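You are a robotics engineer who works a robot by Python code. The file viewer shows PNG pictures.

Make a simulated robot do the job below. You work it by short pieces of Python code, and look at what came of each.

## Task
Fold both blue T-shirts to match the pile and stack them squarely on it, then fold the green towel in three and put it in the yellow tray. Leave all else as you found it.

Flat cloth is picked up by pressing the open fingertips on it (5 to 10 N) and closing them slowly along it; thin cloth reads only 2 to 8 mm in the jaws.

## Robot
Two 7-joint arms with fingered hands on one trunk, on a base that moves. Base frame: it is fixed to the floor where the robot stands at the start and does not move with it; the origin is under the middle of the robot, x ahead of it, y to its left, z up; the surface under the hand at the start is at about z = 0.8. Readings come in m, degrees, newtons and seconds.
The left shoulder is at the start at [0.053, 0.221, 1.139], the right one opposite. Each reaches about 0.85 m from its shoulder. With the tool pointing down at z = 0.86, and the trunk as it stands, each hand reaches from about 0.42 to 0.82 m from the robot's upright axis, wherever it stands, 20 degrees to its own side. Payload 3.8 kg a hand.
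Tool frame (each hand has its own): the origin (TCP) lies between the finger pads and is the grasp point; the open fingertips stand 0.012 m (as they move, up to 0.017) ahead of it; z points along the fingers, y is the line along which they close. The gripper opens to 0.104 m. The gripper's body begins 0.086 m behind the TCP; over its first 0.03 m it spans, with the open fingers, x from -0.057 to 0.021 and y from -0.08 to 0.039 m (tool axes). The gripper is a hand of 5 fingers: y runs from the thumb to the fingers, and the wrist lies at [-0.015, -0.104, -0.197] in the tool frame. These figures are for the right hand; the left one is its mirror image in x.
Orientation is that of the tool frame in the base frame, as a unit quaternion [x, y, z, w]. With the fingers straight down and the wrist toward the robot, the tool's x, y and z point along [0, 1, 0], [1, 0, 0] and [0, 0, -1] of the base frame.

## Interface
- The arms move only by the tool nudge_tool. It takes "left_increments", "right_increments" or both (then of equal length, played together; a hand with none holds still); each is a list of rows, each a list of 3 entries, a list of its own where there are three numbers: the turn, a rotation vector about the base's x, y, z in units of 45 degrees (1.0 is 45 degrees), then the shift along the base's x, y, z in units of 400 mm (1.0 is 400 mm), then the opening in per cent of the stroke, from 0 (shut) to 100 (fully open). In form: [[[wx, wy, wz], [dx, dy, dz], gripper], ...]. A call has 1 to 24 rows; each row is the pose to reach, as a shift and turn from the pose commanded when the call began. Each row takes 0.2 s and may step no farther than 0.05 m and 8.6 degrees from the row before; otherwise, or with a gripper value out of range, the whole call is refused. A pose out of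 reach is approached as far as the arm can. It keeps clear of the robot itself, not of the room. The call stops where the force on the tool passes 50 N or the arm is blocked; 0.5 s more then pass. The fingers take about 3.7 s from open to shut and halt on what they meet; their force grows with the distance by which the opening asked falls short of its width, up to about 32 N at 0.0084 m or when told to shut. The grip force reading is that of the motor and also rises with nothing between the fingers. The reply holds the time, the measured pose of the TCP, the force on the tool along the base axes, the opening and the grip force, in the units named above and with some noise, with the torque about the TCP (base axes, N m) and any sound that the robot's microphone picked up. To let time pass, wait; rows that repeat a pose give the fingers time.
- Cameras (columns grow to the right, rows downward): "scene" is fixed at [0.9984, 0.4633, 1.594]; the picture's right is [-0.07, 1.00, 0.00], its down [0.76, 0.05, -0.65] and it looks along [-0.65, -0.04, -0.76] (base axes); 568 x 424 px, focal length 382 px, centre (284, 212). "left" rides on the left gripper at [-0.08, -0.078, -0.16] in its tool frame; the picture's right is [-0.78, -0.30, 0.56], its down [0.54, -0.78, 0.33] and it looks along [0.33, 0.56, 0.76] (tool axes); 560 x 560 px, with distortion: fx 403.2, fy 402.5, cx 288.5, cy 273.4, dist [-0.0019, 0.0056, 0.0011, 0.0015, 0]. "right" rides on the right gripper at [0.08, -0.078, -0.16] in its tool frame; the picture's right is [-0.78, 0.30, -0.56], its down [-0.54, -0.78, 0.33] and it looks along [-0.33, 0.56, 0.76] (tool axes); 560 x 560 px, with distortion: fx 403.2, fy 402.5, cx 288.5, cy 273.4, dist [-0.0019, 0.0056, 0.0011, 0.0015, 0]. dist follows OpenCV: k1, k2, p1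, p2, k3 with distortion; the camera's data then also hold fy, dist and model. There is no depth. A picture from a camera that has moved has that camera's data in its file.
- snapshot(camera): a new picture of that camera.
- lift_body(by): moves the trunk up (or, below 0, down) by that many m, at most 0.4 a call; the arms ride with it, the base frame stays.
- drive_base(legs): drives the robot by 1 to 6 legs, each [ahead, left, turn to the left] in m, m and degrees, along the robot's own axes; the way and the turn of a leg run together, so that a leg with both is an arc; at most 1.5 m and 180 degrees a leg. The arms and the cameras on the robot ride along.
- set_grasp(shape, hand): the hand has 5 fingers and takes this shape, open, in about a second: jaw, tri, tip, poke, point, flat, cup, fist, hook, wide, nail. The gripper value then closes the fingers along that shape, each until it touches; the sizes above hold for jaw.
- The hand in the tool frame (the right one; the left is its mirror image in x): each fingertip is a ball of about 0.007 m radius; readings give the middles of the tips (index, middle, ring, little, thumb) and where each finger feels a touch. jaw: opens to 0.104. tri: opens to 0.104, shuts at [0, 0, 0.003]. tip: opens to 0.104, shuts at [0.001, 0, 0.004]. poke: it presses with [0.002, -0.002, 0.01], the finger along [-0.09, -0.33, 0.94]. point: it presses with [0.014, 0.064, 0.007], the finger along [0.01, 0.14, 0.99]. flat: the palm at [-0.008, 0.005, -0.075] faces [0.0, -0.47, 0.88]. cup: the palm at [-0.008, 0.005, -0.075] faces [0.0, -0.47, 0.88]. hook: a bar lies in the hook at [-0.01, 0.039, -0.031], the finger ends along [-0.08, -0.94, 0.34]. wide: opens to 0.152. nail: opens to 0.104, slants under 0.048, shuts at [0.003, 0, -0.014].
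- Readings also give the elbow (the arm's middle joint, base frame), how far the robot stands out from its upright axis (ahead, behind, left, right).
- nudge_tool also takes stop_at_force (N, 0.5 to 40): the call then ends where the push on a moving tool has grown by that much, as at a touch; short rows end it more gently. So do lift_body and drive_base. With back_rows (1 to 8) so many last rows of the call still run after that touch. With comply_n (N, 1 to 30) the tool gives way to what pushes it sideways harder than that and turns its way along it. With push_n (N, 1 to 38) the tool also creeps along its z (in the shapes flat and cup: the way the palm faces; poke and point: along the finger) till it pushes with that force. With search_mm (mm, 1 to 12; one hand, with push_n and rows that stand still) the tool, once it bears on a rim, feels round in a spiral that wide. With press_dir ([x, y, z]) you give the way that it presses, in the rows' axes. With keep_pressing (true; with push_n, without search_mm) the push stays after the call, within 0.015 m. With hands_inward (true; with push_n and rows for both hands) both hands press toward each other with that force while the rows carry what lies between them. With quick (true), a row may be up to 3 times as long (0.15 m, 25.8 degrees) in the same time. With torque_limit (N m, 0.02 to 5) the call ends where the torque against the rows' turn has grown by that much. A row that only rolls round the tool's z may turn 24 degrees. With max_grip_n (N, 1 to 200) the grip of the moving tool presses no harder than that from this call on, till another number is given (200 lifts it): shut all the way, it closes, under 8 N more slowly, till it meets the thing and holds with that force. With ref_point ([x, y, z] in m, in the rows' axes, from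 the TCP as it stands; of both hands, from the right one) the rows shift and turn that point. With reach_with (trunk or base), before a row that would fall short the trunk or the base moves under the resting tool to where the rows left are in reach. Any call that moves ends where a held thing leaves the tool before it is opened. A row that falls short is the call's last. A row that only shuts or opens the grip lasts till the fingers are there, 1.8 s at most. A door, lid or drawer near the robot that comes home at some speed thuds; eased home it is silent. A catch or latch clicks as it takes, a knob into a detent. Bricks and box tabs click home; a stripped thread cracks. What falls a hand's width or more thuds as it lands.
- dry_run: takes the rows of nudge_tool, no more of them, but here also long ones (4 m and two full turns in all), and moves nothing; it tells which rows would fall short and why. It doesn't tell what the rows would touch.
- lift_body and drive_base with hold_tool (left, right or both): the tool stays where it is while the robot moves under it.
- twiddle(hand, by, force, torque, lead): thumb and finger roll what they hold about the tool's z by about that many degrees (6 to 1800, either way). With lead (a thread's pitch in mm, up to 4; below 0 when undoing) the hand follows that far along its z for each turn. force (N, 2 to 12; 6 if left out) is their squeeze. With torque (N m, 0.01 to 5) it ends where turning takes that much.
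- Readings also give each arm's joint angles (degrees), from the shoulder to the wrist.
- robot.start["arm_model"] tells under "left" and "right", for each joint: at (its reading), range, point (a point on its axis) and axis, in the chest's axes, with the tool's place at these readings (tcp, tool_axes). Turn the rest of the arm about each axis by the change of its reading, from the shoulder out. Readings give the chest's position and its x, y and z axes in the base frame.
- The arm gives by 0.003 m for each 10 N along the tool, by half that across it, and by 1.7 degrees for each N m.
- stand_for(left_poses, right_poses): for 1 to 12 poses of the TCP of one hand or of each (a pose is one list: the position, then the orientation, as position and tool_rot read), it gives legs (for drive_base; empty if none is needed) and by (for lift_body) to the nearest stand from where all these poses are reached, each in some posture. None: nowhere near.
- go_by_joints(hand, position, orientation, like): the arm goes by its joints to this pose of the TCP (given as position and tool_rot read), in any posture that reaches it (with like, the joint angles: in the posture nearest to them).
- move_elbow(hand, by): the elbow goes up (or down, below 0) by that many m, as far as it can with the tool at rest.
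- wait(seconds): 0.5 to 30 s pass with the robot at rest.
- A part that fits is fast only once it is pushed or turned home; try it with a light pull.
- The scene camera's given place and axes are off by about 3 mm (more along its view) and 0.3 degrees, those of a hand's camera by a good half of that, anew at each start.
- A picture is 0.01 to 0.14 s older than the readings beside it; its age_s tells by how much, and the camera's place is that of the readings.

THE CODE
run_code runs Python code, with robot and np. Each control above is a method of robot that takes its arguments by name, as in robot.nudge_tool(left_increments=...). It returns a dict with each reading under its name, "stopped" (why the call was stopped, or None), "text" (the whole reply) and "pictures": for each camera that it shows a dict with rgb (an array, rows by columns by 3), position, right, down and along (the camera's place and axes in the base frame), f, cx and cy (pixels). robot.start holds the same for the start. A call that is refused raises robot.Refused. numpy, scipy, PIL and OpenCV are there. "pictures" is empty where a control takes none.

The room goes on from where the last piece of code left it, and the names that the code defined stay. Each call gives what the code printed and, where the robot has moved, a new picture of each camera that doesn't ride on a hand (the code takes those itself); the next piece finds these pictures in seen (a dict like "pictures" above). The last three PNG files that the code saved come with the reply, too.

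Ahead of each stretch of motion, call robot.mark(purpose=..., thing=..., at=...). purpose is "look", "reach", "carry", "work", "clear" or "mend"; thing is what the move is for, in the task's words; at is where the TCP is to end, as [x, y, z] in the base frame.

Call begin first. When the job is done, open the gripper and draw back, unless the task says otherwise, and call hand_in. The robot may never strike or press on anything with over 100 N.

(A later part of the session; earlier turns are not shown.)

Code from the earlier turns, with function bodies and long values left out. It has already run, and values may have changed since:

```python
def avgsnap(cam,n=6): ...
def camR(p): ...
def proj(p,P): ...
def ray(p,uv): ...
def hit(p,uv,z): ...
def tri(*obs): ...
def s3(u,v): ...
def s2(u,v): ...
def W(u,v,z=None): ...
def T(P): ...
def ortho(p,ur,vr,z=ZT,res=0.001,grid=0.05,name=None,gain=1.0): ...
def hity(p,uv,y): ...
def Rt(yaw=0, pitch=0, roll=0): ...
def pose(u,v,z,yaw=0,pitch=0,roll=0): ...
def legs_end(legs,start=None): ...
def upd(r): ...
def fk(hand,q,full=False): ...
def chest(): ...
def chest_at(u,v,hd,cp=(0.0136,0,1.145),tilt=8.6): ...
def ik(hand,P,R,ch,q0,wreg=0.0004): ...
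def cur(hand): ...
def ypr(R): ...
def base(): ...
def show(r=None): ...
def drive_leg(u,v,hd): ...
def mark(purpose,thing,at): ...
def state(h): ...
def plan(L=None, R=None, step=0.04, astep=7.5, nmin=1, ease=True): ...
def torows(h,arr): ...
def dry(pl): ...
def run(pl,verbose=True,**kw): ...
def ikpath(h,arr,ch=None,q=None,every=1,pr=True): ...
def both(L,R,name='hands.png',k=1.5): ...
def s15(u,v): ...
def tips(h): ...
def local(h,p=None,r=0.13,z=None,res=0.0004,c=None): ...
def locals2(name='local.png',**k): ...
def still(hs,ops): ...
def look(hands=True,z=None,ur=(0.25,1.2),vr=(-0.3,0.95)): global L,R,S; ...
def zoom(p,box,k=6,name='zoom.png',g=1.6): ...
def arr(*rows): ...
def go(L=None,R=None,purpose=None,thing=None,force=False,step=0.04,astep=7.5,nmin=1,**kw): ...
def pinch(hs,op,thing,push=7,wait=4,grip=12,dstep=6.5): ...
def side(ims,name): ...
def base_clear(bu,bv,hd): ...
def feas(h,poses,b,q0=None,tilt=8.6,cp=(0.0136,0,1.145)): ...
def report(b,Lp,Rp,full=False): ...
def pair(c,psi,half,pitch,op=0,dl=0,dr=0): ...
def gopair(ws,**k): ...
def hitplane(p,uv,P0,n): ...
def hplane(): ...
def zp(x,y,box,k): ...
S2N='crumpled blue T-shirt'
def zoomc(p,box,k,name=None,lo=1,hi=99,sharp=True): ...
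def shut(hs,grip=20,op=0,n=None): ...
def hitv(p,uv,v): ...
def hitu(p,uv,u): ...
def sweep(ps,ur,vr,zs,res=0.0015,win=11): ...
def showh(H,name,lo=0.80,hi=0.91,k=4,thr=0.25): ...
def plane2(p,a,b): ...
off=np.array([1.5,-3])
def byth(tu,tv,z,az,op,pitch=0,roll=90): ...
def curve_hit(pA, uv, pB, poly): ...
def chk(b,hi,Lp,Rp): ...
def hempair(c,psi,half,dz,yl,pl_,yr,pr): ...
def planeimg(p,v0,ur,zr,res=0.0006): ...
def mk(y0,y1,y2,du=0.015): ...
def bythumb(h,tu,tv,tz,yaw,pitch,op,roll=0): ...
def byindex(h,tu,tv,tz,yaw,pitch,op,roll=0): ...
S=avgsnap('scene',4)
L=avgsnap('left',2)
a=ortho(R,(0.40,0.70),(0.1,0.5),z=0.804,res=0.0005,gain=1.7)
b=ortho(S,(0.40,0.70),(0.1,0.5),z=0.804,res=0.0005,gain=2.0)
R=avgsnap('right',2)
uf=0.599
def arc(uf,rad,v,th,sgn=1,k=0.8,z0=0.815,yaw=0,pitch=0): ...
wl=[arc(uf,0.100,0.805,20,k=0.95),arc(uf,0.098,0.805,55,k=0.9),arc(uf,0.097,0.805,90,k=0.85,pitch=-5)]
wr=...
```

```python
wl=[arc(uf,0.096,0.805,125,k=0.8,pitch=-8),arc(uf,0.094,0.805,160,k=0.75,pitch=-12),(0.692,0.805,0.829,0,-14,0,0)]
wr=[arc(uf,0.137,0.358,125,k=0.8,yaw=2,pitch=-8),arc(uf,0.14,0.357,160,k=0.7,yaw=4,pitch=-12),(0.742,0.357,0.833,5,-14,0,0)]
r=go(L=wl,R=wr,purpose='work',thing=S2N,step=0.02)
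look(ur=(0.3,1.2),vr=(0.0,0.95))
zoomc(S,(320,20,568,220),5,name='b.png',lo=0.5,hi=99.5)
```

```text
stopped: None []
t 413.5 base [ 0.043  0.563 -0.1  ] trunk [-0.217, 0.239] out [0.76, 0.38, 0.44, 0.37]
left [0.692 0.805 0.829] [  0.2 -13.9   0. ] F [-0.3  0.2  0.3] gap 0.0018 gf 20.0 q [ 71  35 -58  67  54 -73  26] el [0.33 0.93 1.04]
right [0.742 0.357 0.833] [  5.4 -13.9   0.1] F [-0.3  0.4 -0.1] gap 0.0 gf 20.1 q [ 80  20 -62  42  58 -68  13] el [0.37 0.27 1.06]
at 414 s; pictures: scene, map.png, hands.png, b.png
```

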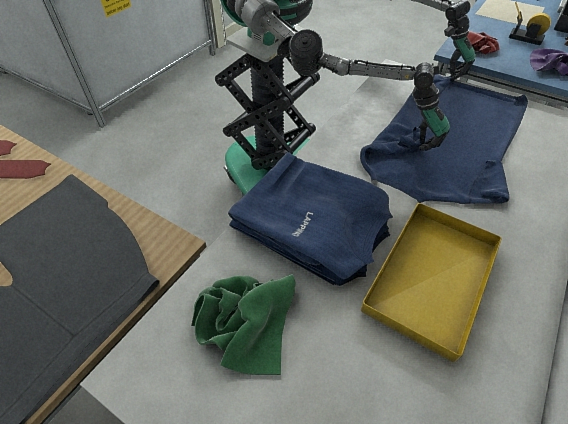

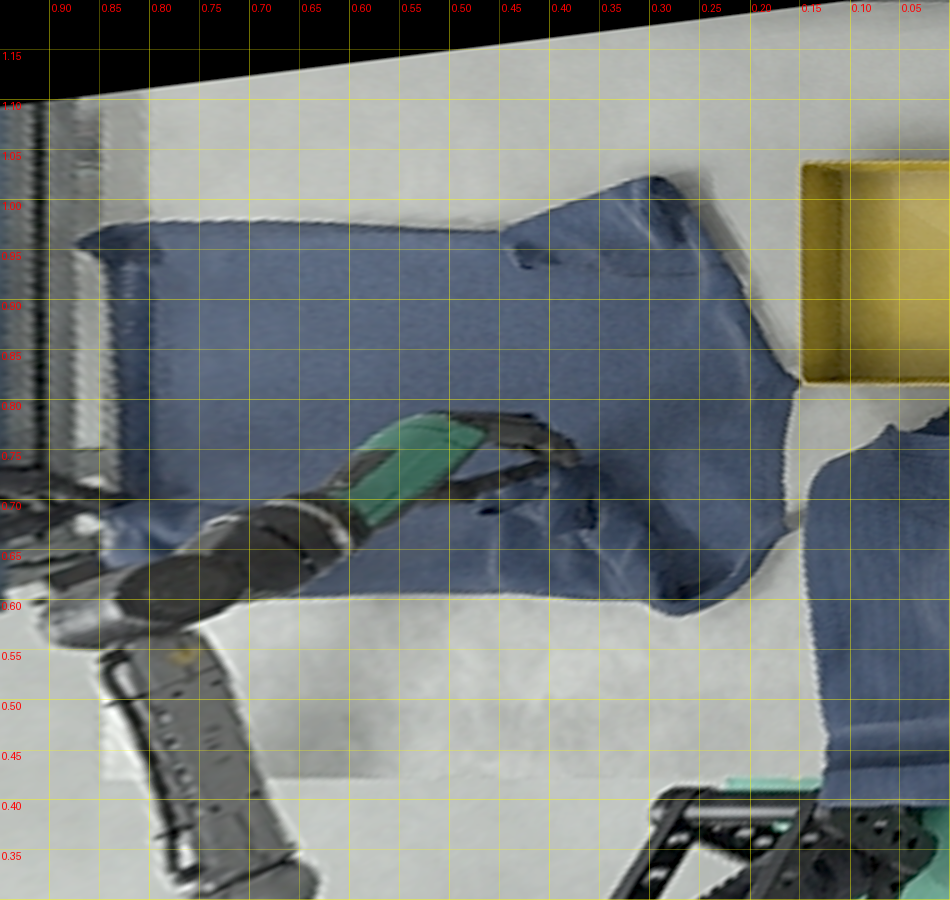

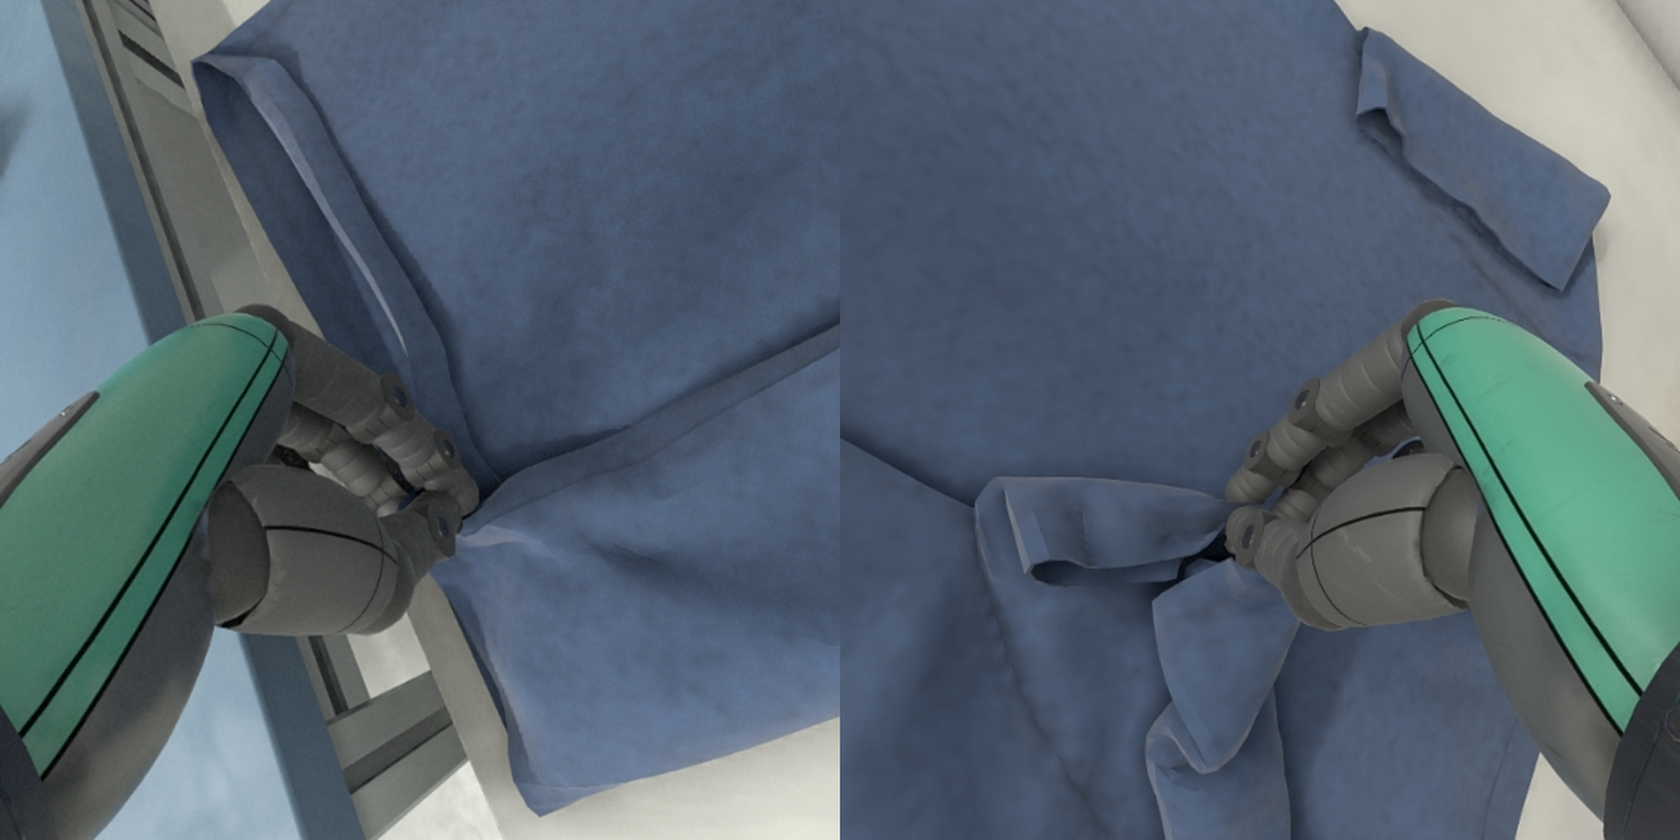

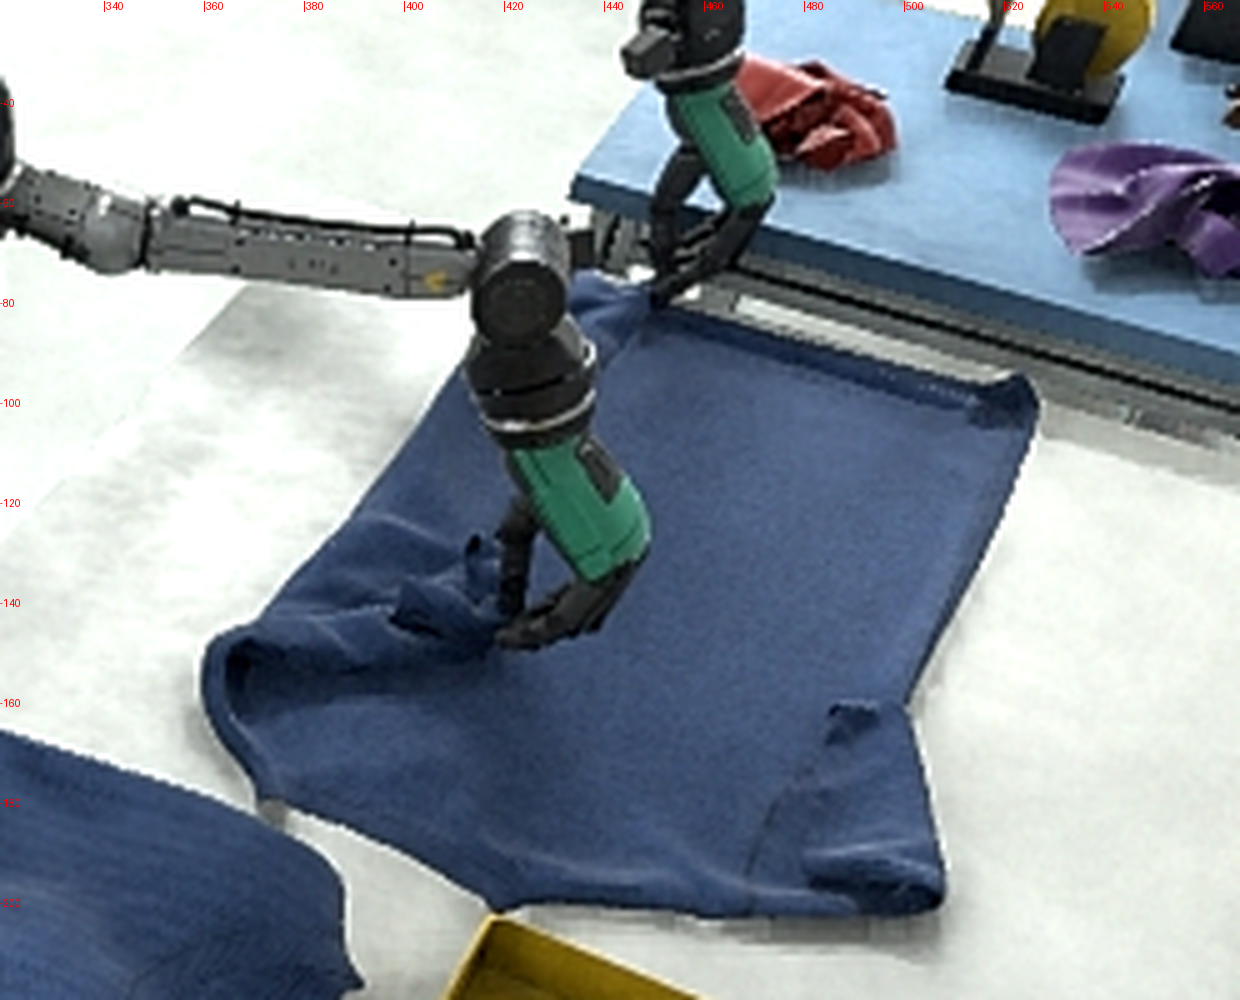

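```python
ops=[7,14,21,27,30,30,30]
dl=[(0,0),(0.002,0),(0.008,0),(0.018,0.001),(0.032,0.002),(0.046,0.008),(0.052,0.03)]
lr=np.array([(0.692+a,0.805,0.829+b,0,-14+2*i,0,o) for i,((a,b),o) in enumerate(zip(dl,ops))])
rr=np.array([(0.742+a*1.1,0.357-a*0.3,0.831+b,5+2*i,-14+3*i,0,o) for i,((a,b),o) in enumerate(zip(dl,ops))])
pl={'left':lr,'right':rr};print(dry(pl))
mark('clear',S2N,rr[-1][:3]);r=run(pl,verbose=False)
r=go(L=[(0.745,0.79,0.91,0,0,0,34)],R=[(0.77,0.315,0.91,15,8,0,40)],step=0.03)
look(ur=(0.3,1.2),vr=(0.0,0.95))
zoomc(S,(340,90,530,220),7,name='b.png',lo=0.5,hi=99.5)
```

```text
[('every row is in reach', '')]
stopped: None []
t 418.5 base [ 0.043  0.563 -0.1  ] trunk [-0.217, 0.239] out [0.79, 0.38, 0.44, 0.45]
left [0.744 0.79  0.91 ] [ 0.2 -0.4  0.1] F [-0.7  0.1  0.4] gap 0.0352 gf 0.1 q [ 77  34 -58  69  49 -68  29] el [0.34 0.93 1.06]
right [0.769 0.314 0.91 ] [14.6  7.6  0. ] F [ 0.   0.1 -0.2] gap 0.0394 gf 0.0 q [ 76  38 -58  64  62 -53   6] el [0.33 0.18 1.06]
at 419 s; pictures: scene, map.png, hands.png, b.png
```

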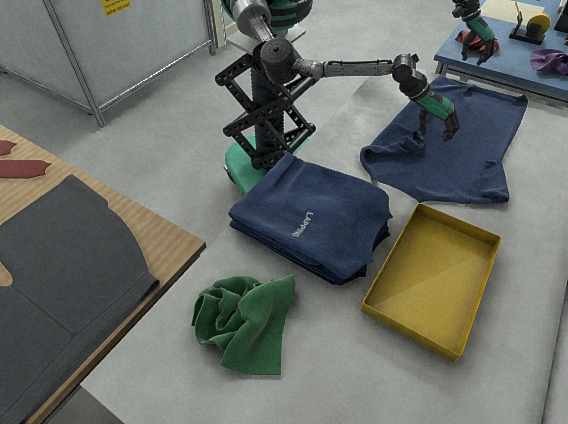

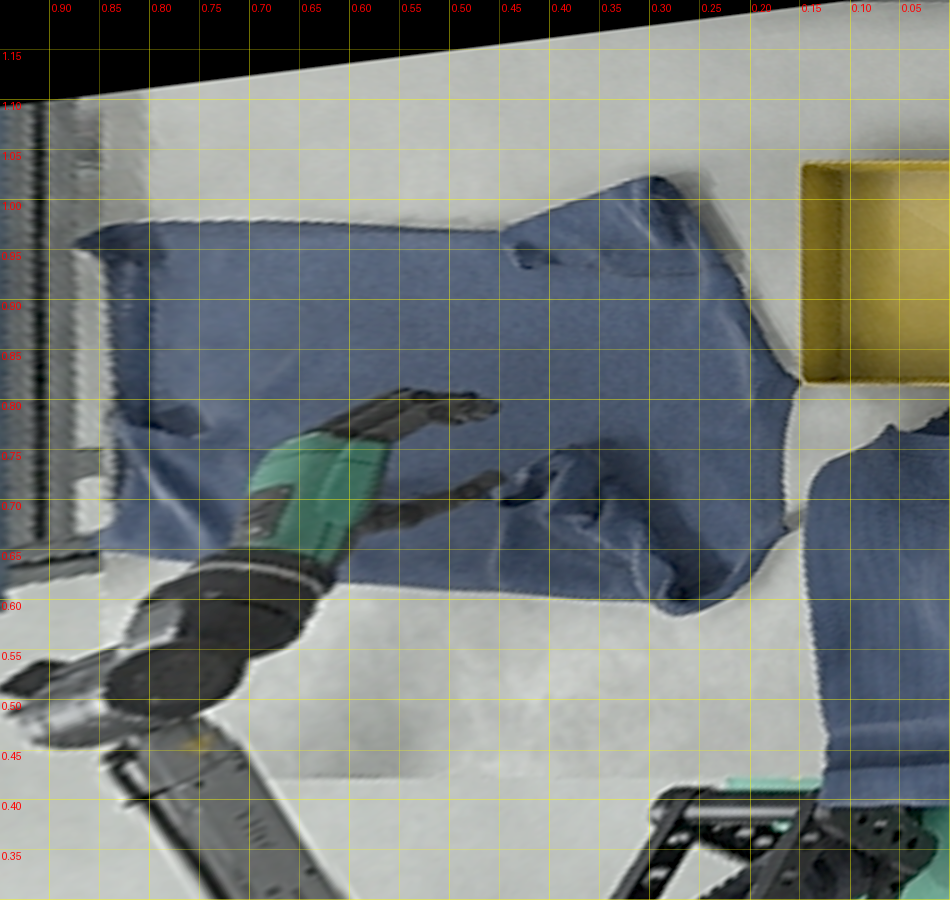

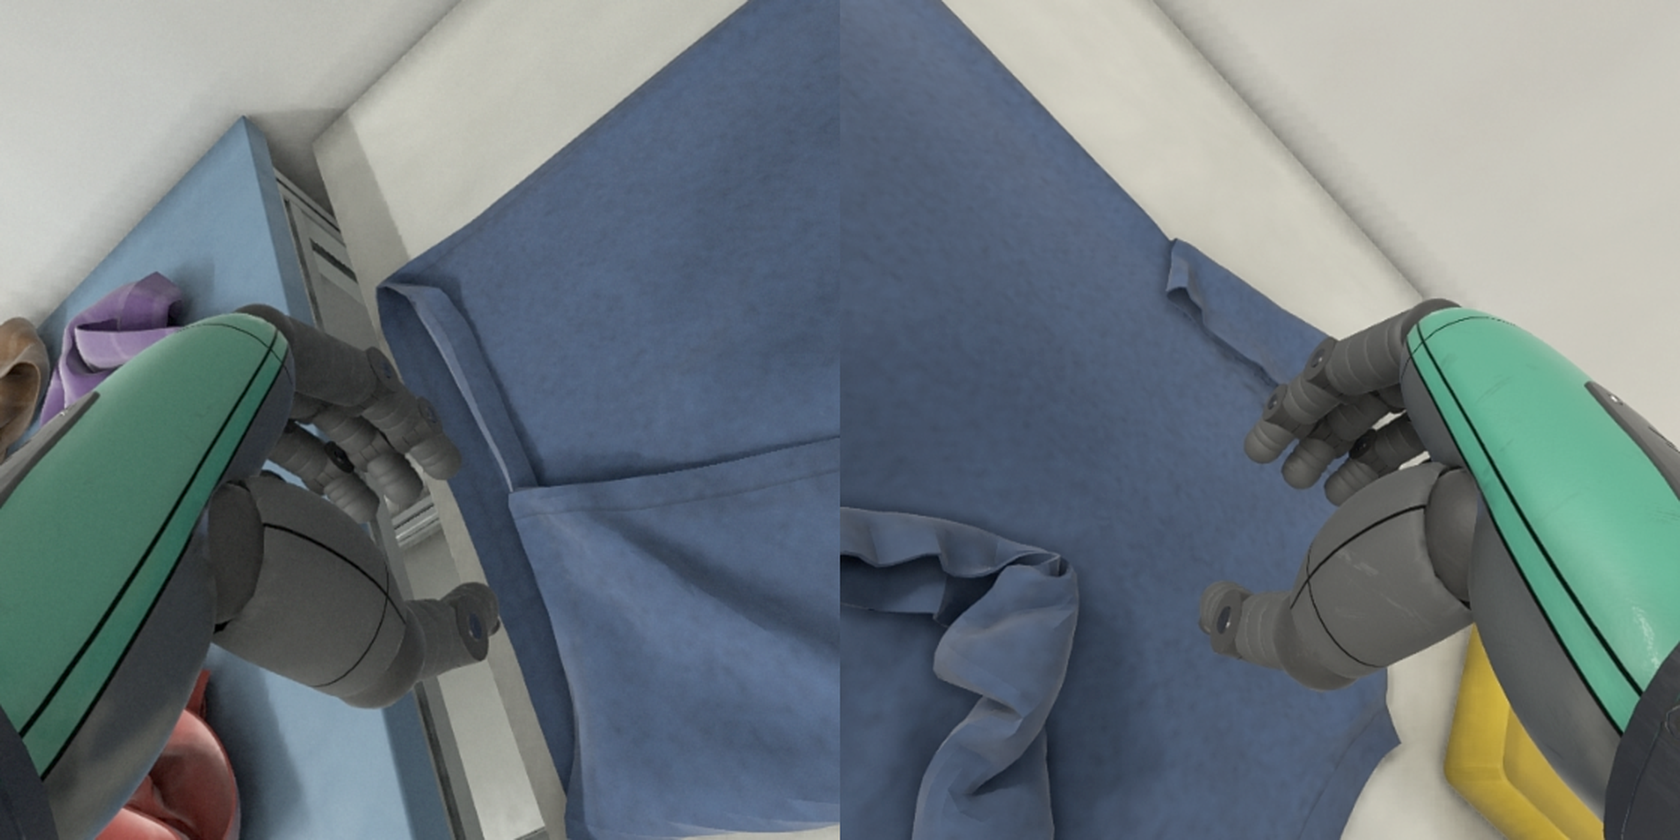

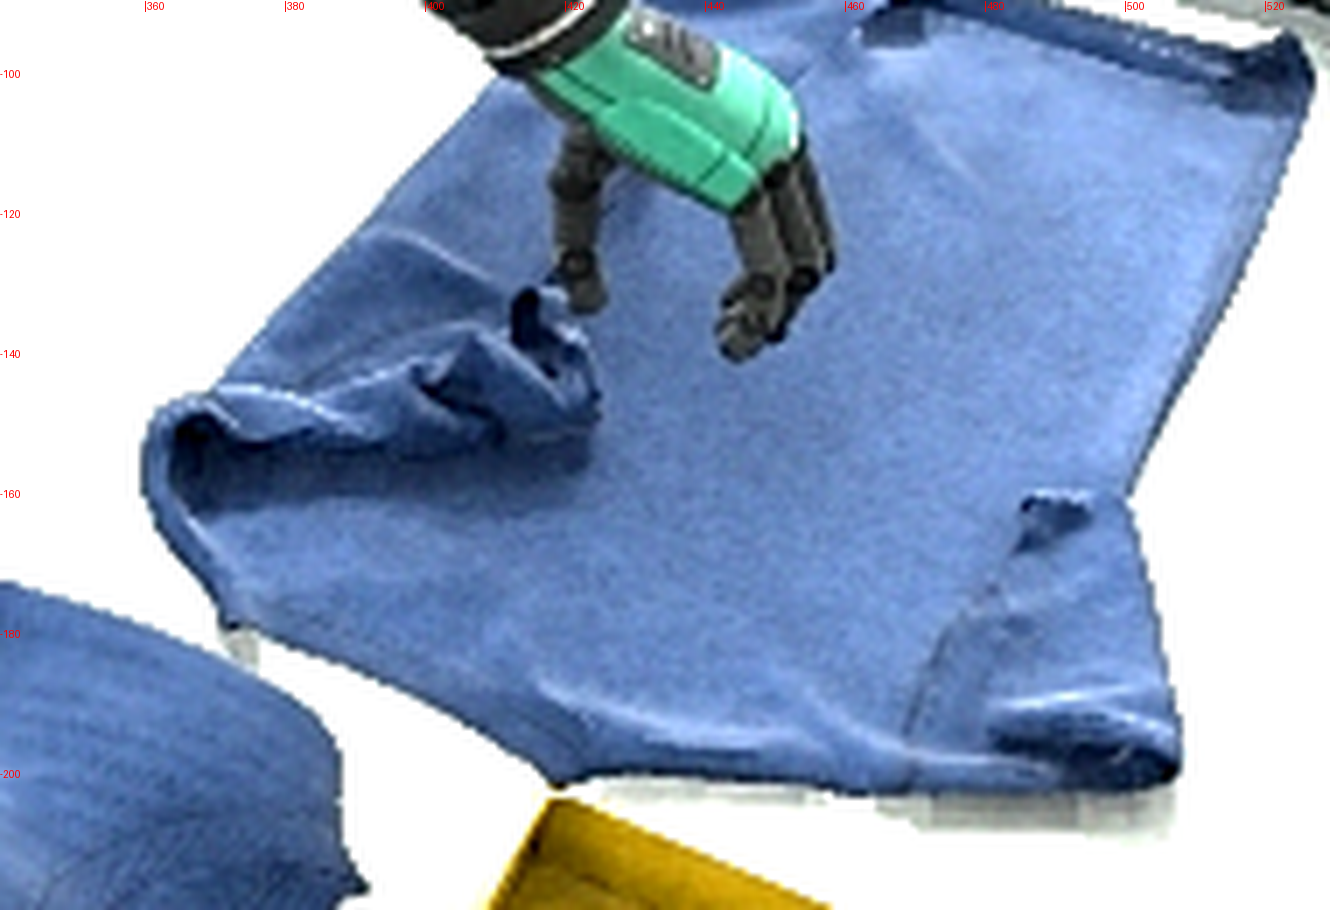

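```python
zoom(R,(0,320,200,560),k=5,name='a.png',g=1.9)
a=ortho(L,(0.58,0.9),(0.6,0.88),z=0.812,res=0.0005,gain=1.7);b=ortho(R,(0.58,0.9),(0.2,0.48),z=0.825,res=0.0005,gain=1.7);c=ortho(S,(0.58,0.9),(0.2,0.48),z=0.825,res=0.0005,gain=2.1);side([a,b,c],'b.png')
for s,rr in [((407,137),(64,443)),((398.5,142.5),(64,443)),((398.5,142.5),(90,463)),((424.5,146),(148,372)),((411,152),(120,476))]:
    X,e=tri((S,np.array(s)-off*0.5),(R,rr));print(s,rr,T(X).round(3),np.round(e,4))
X,e=tri((S,np.array((463,89))-off*0.5),(L,(341,326)));print(T(X).round(3),e)
zoomc(S,(420,60,540,120),10,name='c.png',lo=0.5,hi=99.5);
```

```text
(407, 137) (64, 443) [0.697 0.354 0.836] [0.003 0.003]
(398.5, 142.5) (64, 443) [0.69  0.348 0.815] [0.0153 0.0153]
(398.5, 142.5) (90, 463) [0.69  0.334 0.825] [0.0127 0.0127]
(424.5, 146) (148, 372) [0.754 0.347 0.831] [0.0004 0.0004]
(411, 152) (120, 476) [0.718 0.321 0.809] [0.0079 0.0079]
[0.772 0.792 0.808] [0.018302692134007818, 0.018302692134007953]
at 419 s; pictures: a.png, b.png, c.png
```

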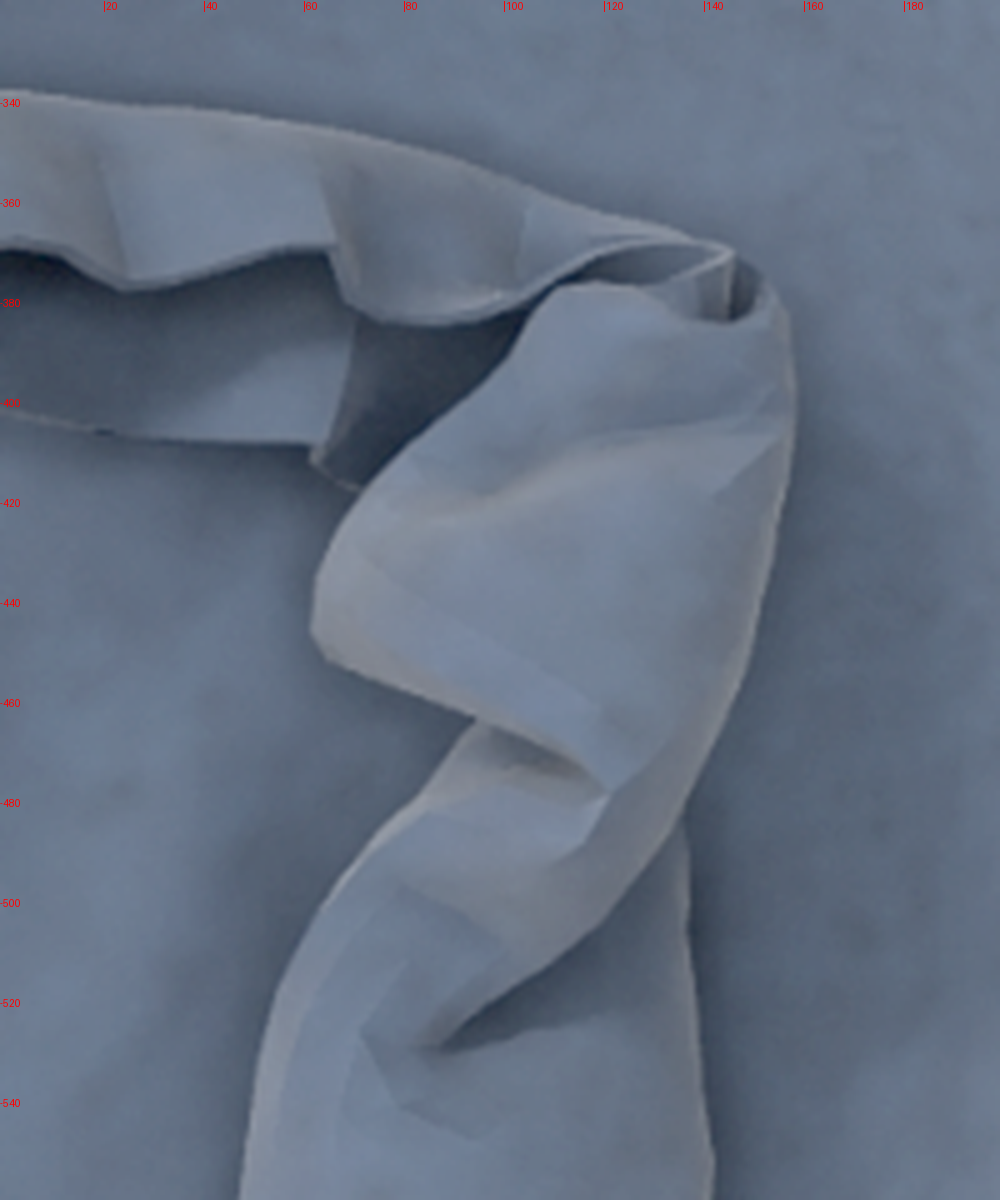

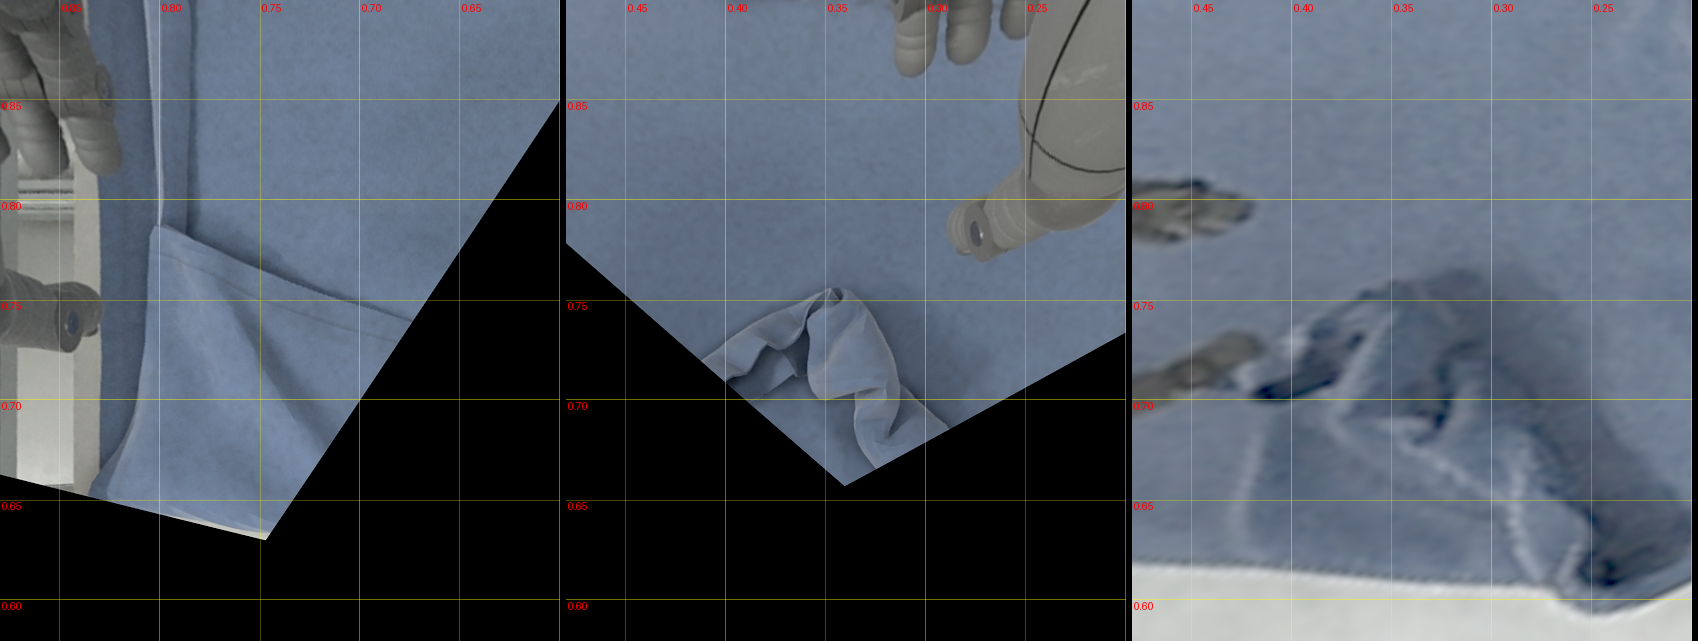

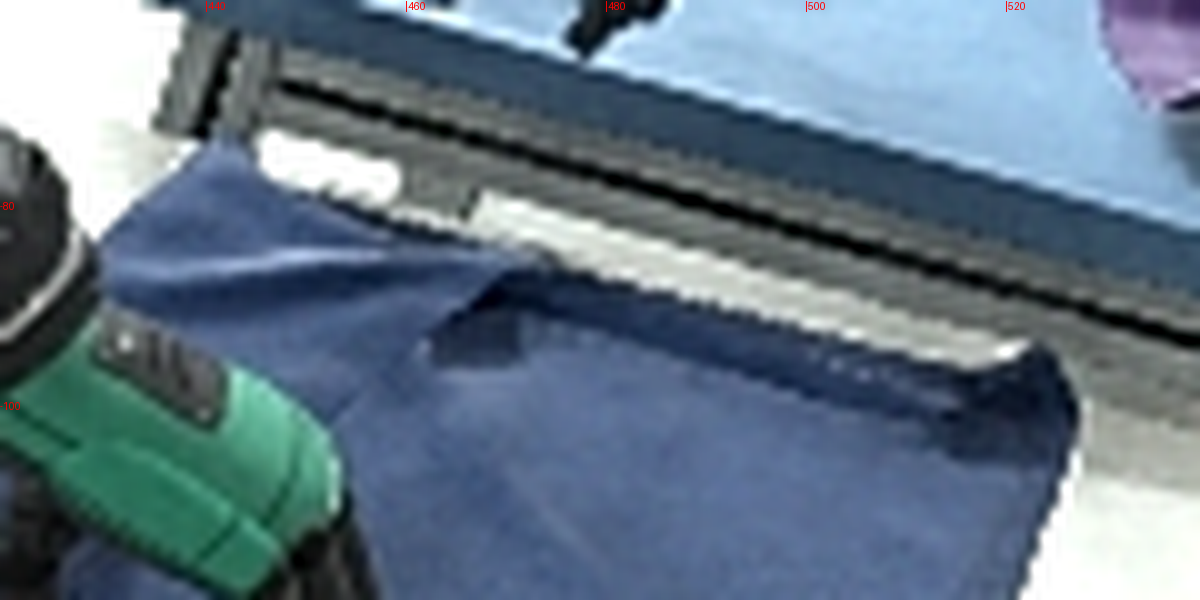

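```python
wl=[byindex('left',0.792,0.752,0.86,-14,-15,45),byindex('left',0.788,0.750,0.822,-16,-22,45),byindex('left',0.783,0.750,0.813,-16,-22,45)]
wr=[bythumb('right',0.69,0.335,0.88,0,18,48),bythumb('right',0.668,0.354,0.845,-12,26,50),bythumb('right',0.674,0.354,0.823,-14,28,50)]
r=go(L=wl,R=wr,purpose='mend',thing=S2N,step=0.025)
r=go(L=[byindex('left',0.752,0.756,0.813,-16,-22,45)],R=[bythumb('right',0.706,0.346,0.823,-14,28,50)],step=0.008)
L=avgsnap('left',2);R=avgsnap('right',2)
a=zoom(L,(180,200,460,480),k=3,name='/tmp/l.png',g=1.8);b=zoom(R,(120,220,400,500),k=3,name='/tmp/r.png',g=1.8);side([a,b],'z.png')
```

```text
DRY: [('left hand would fall short', 'row 4, 5, 6, 7 (row 4: the arm is stretched; short by 0.009 m and 3.0 degrees; the last pose is in reach with the trunk moved by -0.2 m; with reach_with the robot looks for a place from which the rows are in reach)')]
Traceback (most recent call last):
  File "code141", line 3, in <module>
    r=go(L=wl,R=wr,purpose='mend',thing=S2N,step=0.025)
  File "code19", line 6, in go
    if not force: raise RuntimeError('short')
                  ^^^^^^^^^^^^^^^^^^^^^^^^^^^
RuntimeError: short
at 419 s; pictures: scene
```

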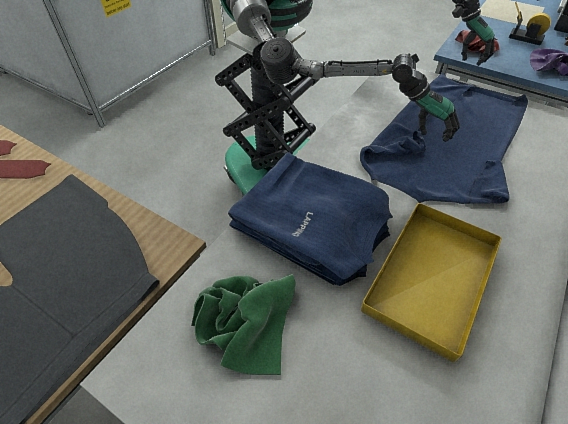

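```python
print(base_clear(0.22,0.53,0))
mark('mend',S2N,wl[-1][:3])
r=upd(robot.drive_base(legs=[drive_leg(0.22,0.53,0)],hold_tool='both'));show(r)
r=go(L=wl,R=wr,purpose='mend',thing=S2N,step=0.025)
r=go(L=[byindex('left',0.752,0.756,0.813,-16,-22,45)],R=[bythumb('right',0.706,0.346,0.823,-14,28,50)],step=0.008)
L=avgsnap('left',2);R=avgsnap('right',2)
a=zoom(L,(180,200,460,480),k=3,name='/tmp/l.png',g=1.8);b=zoom(R,(120,220,400,500),k=3,name='/tmp/r.png',g=1.8);side([a,b],'z.png')
```

```text
(np.float64(0.018), np.float64(0.07))
stopped: None []
t 423.0 base [0.22 0.53 0.  ] trunk [-0.218, 0.238] out [0.61, 0.38, 0.56, 0.55]
left [0.746 0.789 0.91 ] [ 0.1 -0.1 -0.1] F [-0.4  0.3  0.3] gap 0.0352 gf 0.0 q [ 60  67 -53 118  52 -72  48] el [0.39 1.01 1.07]
right [0.769 0.313 0.91 ] [14.7  7.9 -0.1] F [-0.1  0.4  0. ] gap 0.0394 gf 0.1 q [ 61  66 -55 116  51 -58  37] el [0.4  0.05 1.07]
stopped: None []
t 425.4 base [0.22 0.53 0.  ] trunk [-0.218, 0.238] out [0.62, 0.38, 0.5, 0.52]
left [0.759 0.763 0.828] [-16.  -22.    0.1] F [-0.5  0.2  0.7] gap 0.0458 gf 0.1 q [ 65  48 -59  91  63 -80  20] el [0.46 0.95 1.03]
right [0.703 0.347 0.842] [-13.9  28.1  -0.2] F [-0.1  0.2  0.1] gap 0.0502 gf 0.0 q [ 41  57 -66 132 -14 -83  88] el [0.38 0.08 0.99]
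stopped: None []
t 426.7 base [0.22 0.53 0.  ] trunk [-0.218, 0.238] out [0.59, 0.38, 0.52, 0.52]
left [0.729 0.769 0.829] [-15.9 -21.9   0.1] F [-0.4  0.   0.4] gap 0.0458 gf 0.0 q [ 62  54 -58 100  64 -80  23] el [0.44 0.97 1.04]
right [0.733 0.339 0.842] [-13.9  28.1  -0.2] F [-0.1  0.3  0.1] gap 0.0502 gf 0.1 q [ 42  56 -64 127 -12 -79  86] el [0.39 0.08 0.99]
at 427 s; pictures: scene, l.png, r.png, z.png
```

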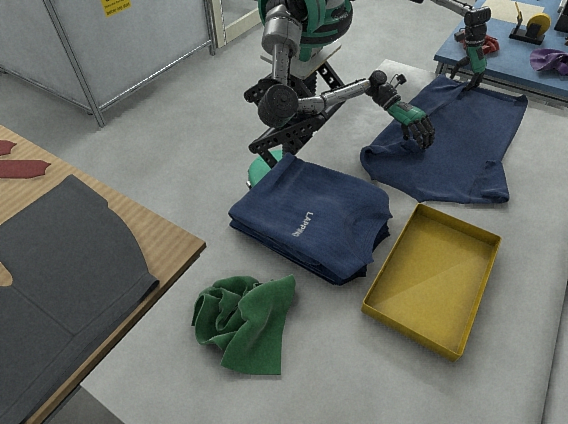

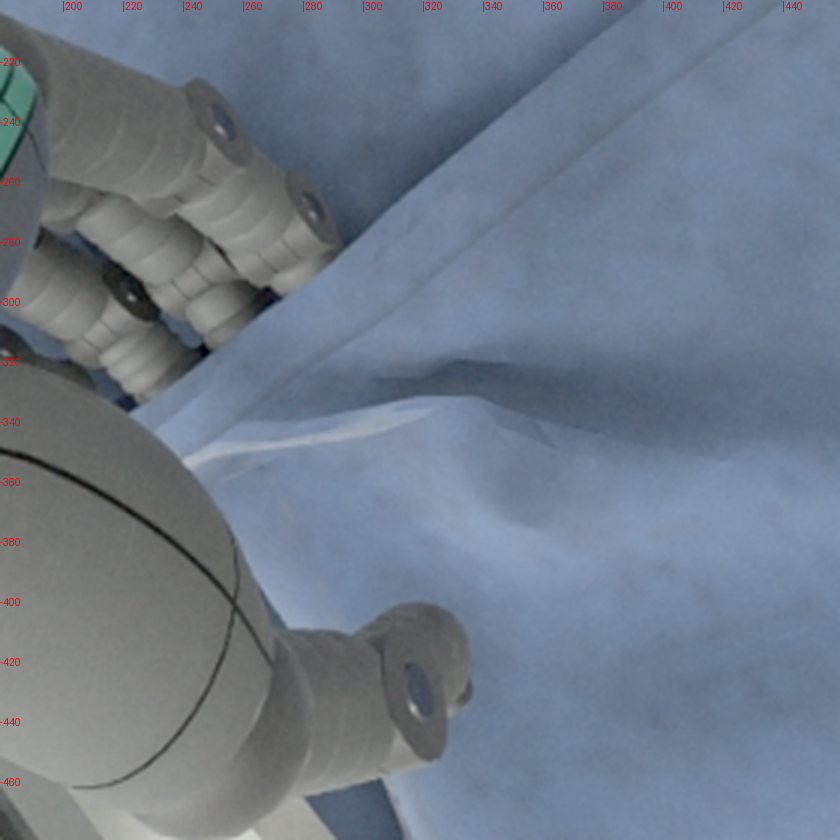

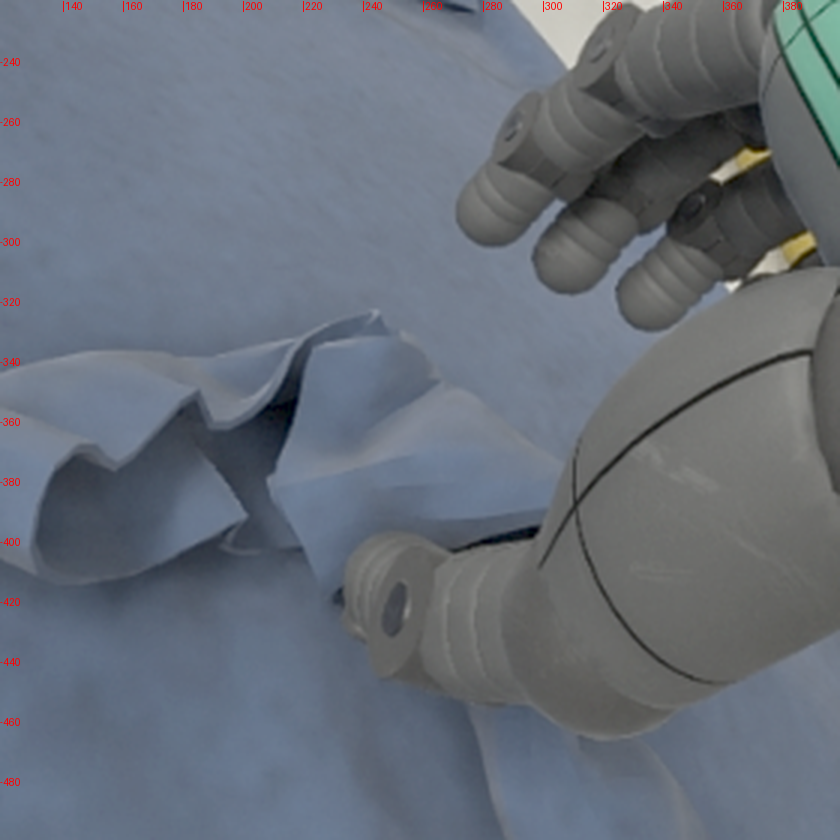

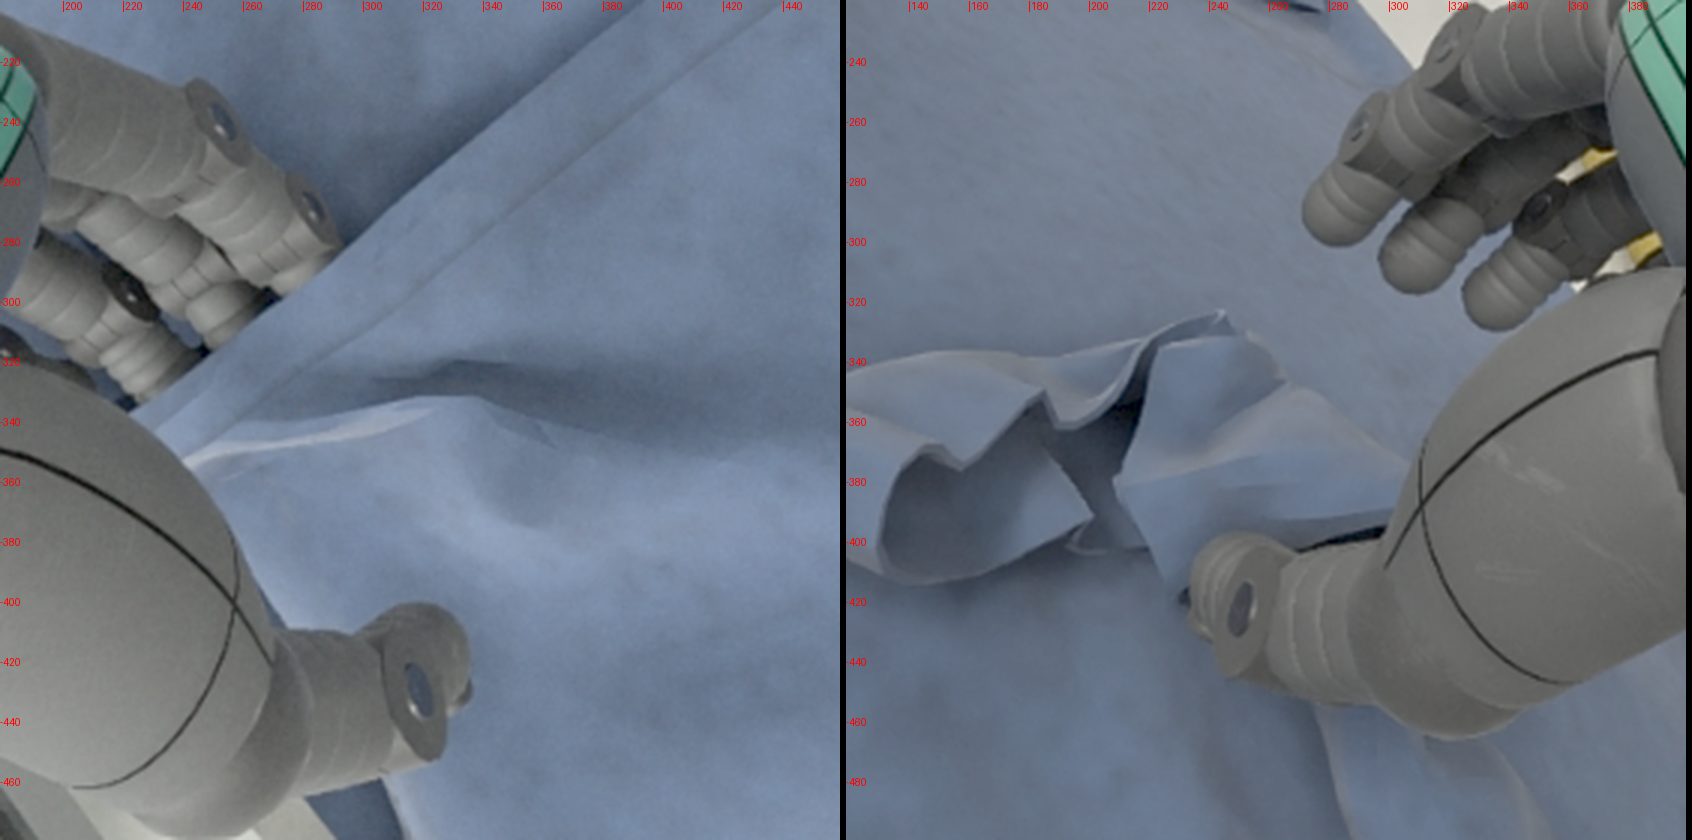

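```python
ops=np.array([44,38,32,26,20,14,8,3,0,0,0,0])
lr=np.array([byindex('left',0.752-0.006*(1-o/45),0.756,0.813+0.006*(1-o/45),-16,-22+6*(1-o/45),o) for o in ops])
rr=np.array([bythumb('right',0.706+0.008*(1-o/50),0.346-0.003*(1-o/50),0.823,-14,28-6*(1-o/50),o) for o in ops])
mark('mend',S2N,rr[-1][:3])
r=run({'left':lr,'right':rr},max_grip_n=18)
r=go(L=[(0.715,0.762,0.858,-10,-10,0,0),(0.665,0.768,0.872,-3,-3,0,0)],R=[(0.735,0.332,0.855,-12,16,0,0),(0.765,0.317,0.852,-8,8,0,0)],purpose='mend',thing=S2N,step=0.018)
look(ur=(0.3,1.2),vr=(0.0,0.95))
zoomc(S,(340,60,530,220),6,name='b.png',lo=0.5,hi=99.5)
```

```text
stopped: None [('left_mean force', [-0.49, -0.44, 0.71]), ('right_mean force', [-0.22, 0.06, 0.44])]
t 429.8 base [0.22 0.53 0.  ] trunk [-0.218, 0.238] out [0.59, 0.38, 0.52, 0.52]
left [0.742 0.764 0.825] [-16.  -16.2  -0.2] F [-0.7  0.1  0.7] gap 0.0 gf 17.8 q [ 60  55 -57 101  61 -74  24] el [0.43 0.98 1.03]
right [0.721 0.341 0.829] [-14.4  22.    0.2] F [-0.1  0.2  0.5] gap 0.0 gf 18.0 q [ 42  56 -63 128  -5 -80  84] el [0.39 0.08 0.99]
stopped: None []
t 432.6 base [0.22 0.53 0.  ] trunk [-0.218, 0.238] out [0.58, 0.38, 0.57, 0.53]
left [0.665 0.767 0.872] [-3.1 -2.9  0.1] F [-0.4  0.5  0.4] gap 0.0 gf 18.3 q [ 52  76 -55 132  49 -68  55] el [0.35 1.03 1.08]
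right [0.763 0.318 0.851] [-8.1  8.1  0.2] F [-0.1  0.4  0.1] gap 0.0 gf 17.1 q [ 52  57 -57 117  26 -72  66] el [0.41 0.08 1.02]
at 433 s; pictures: scene, map.png, hands.png, b.png
```

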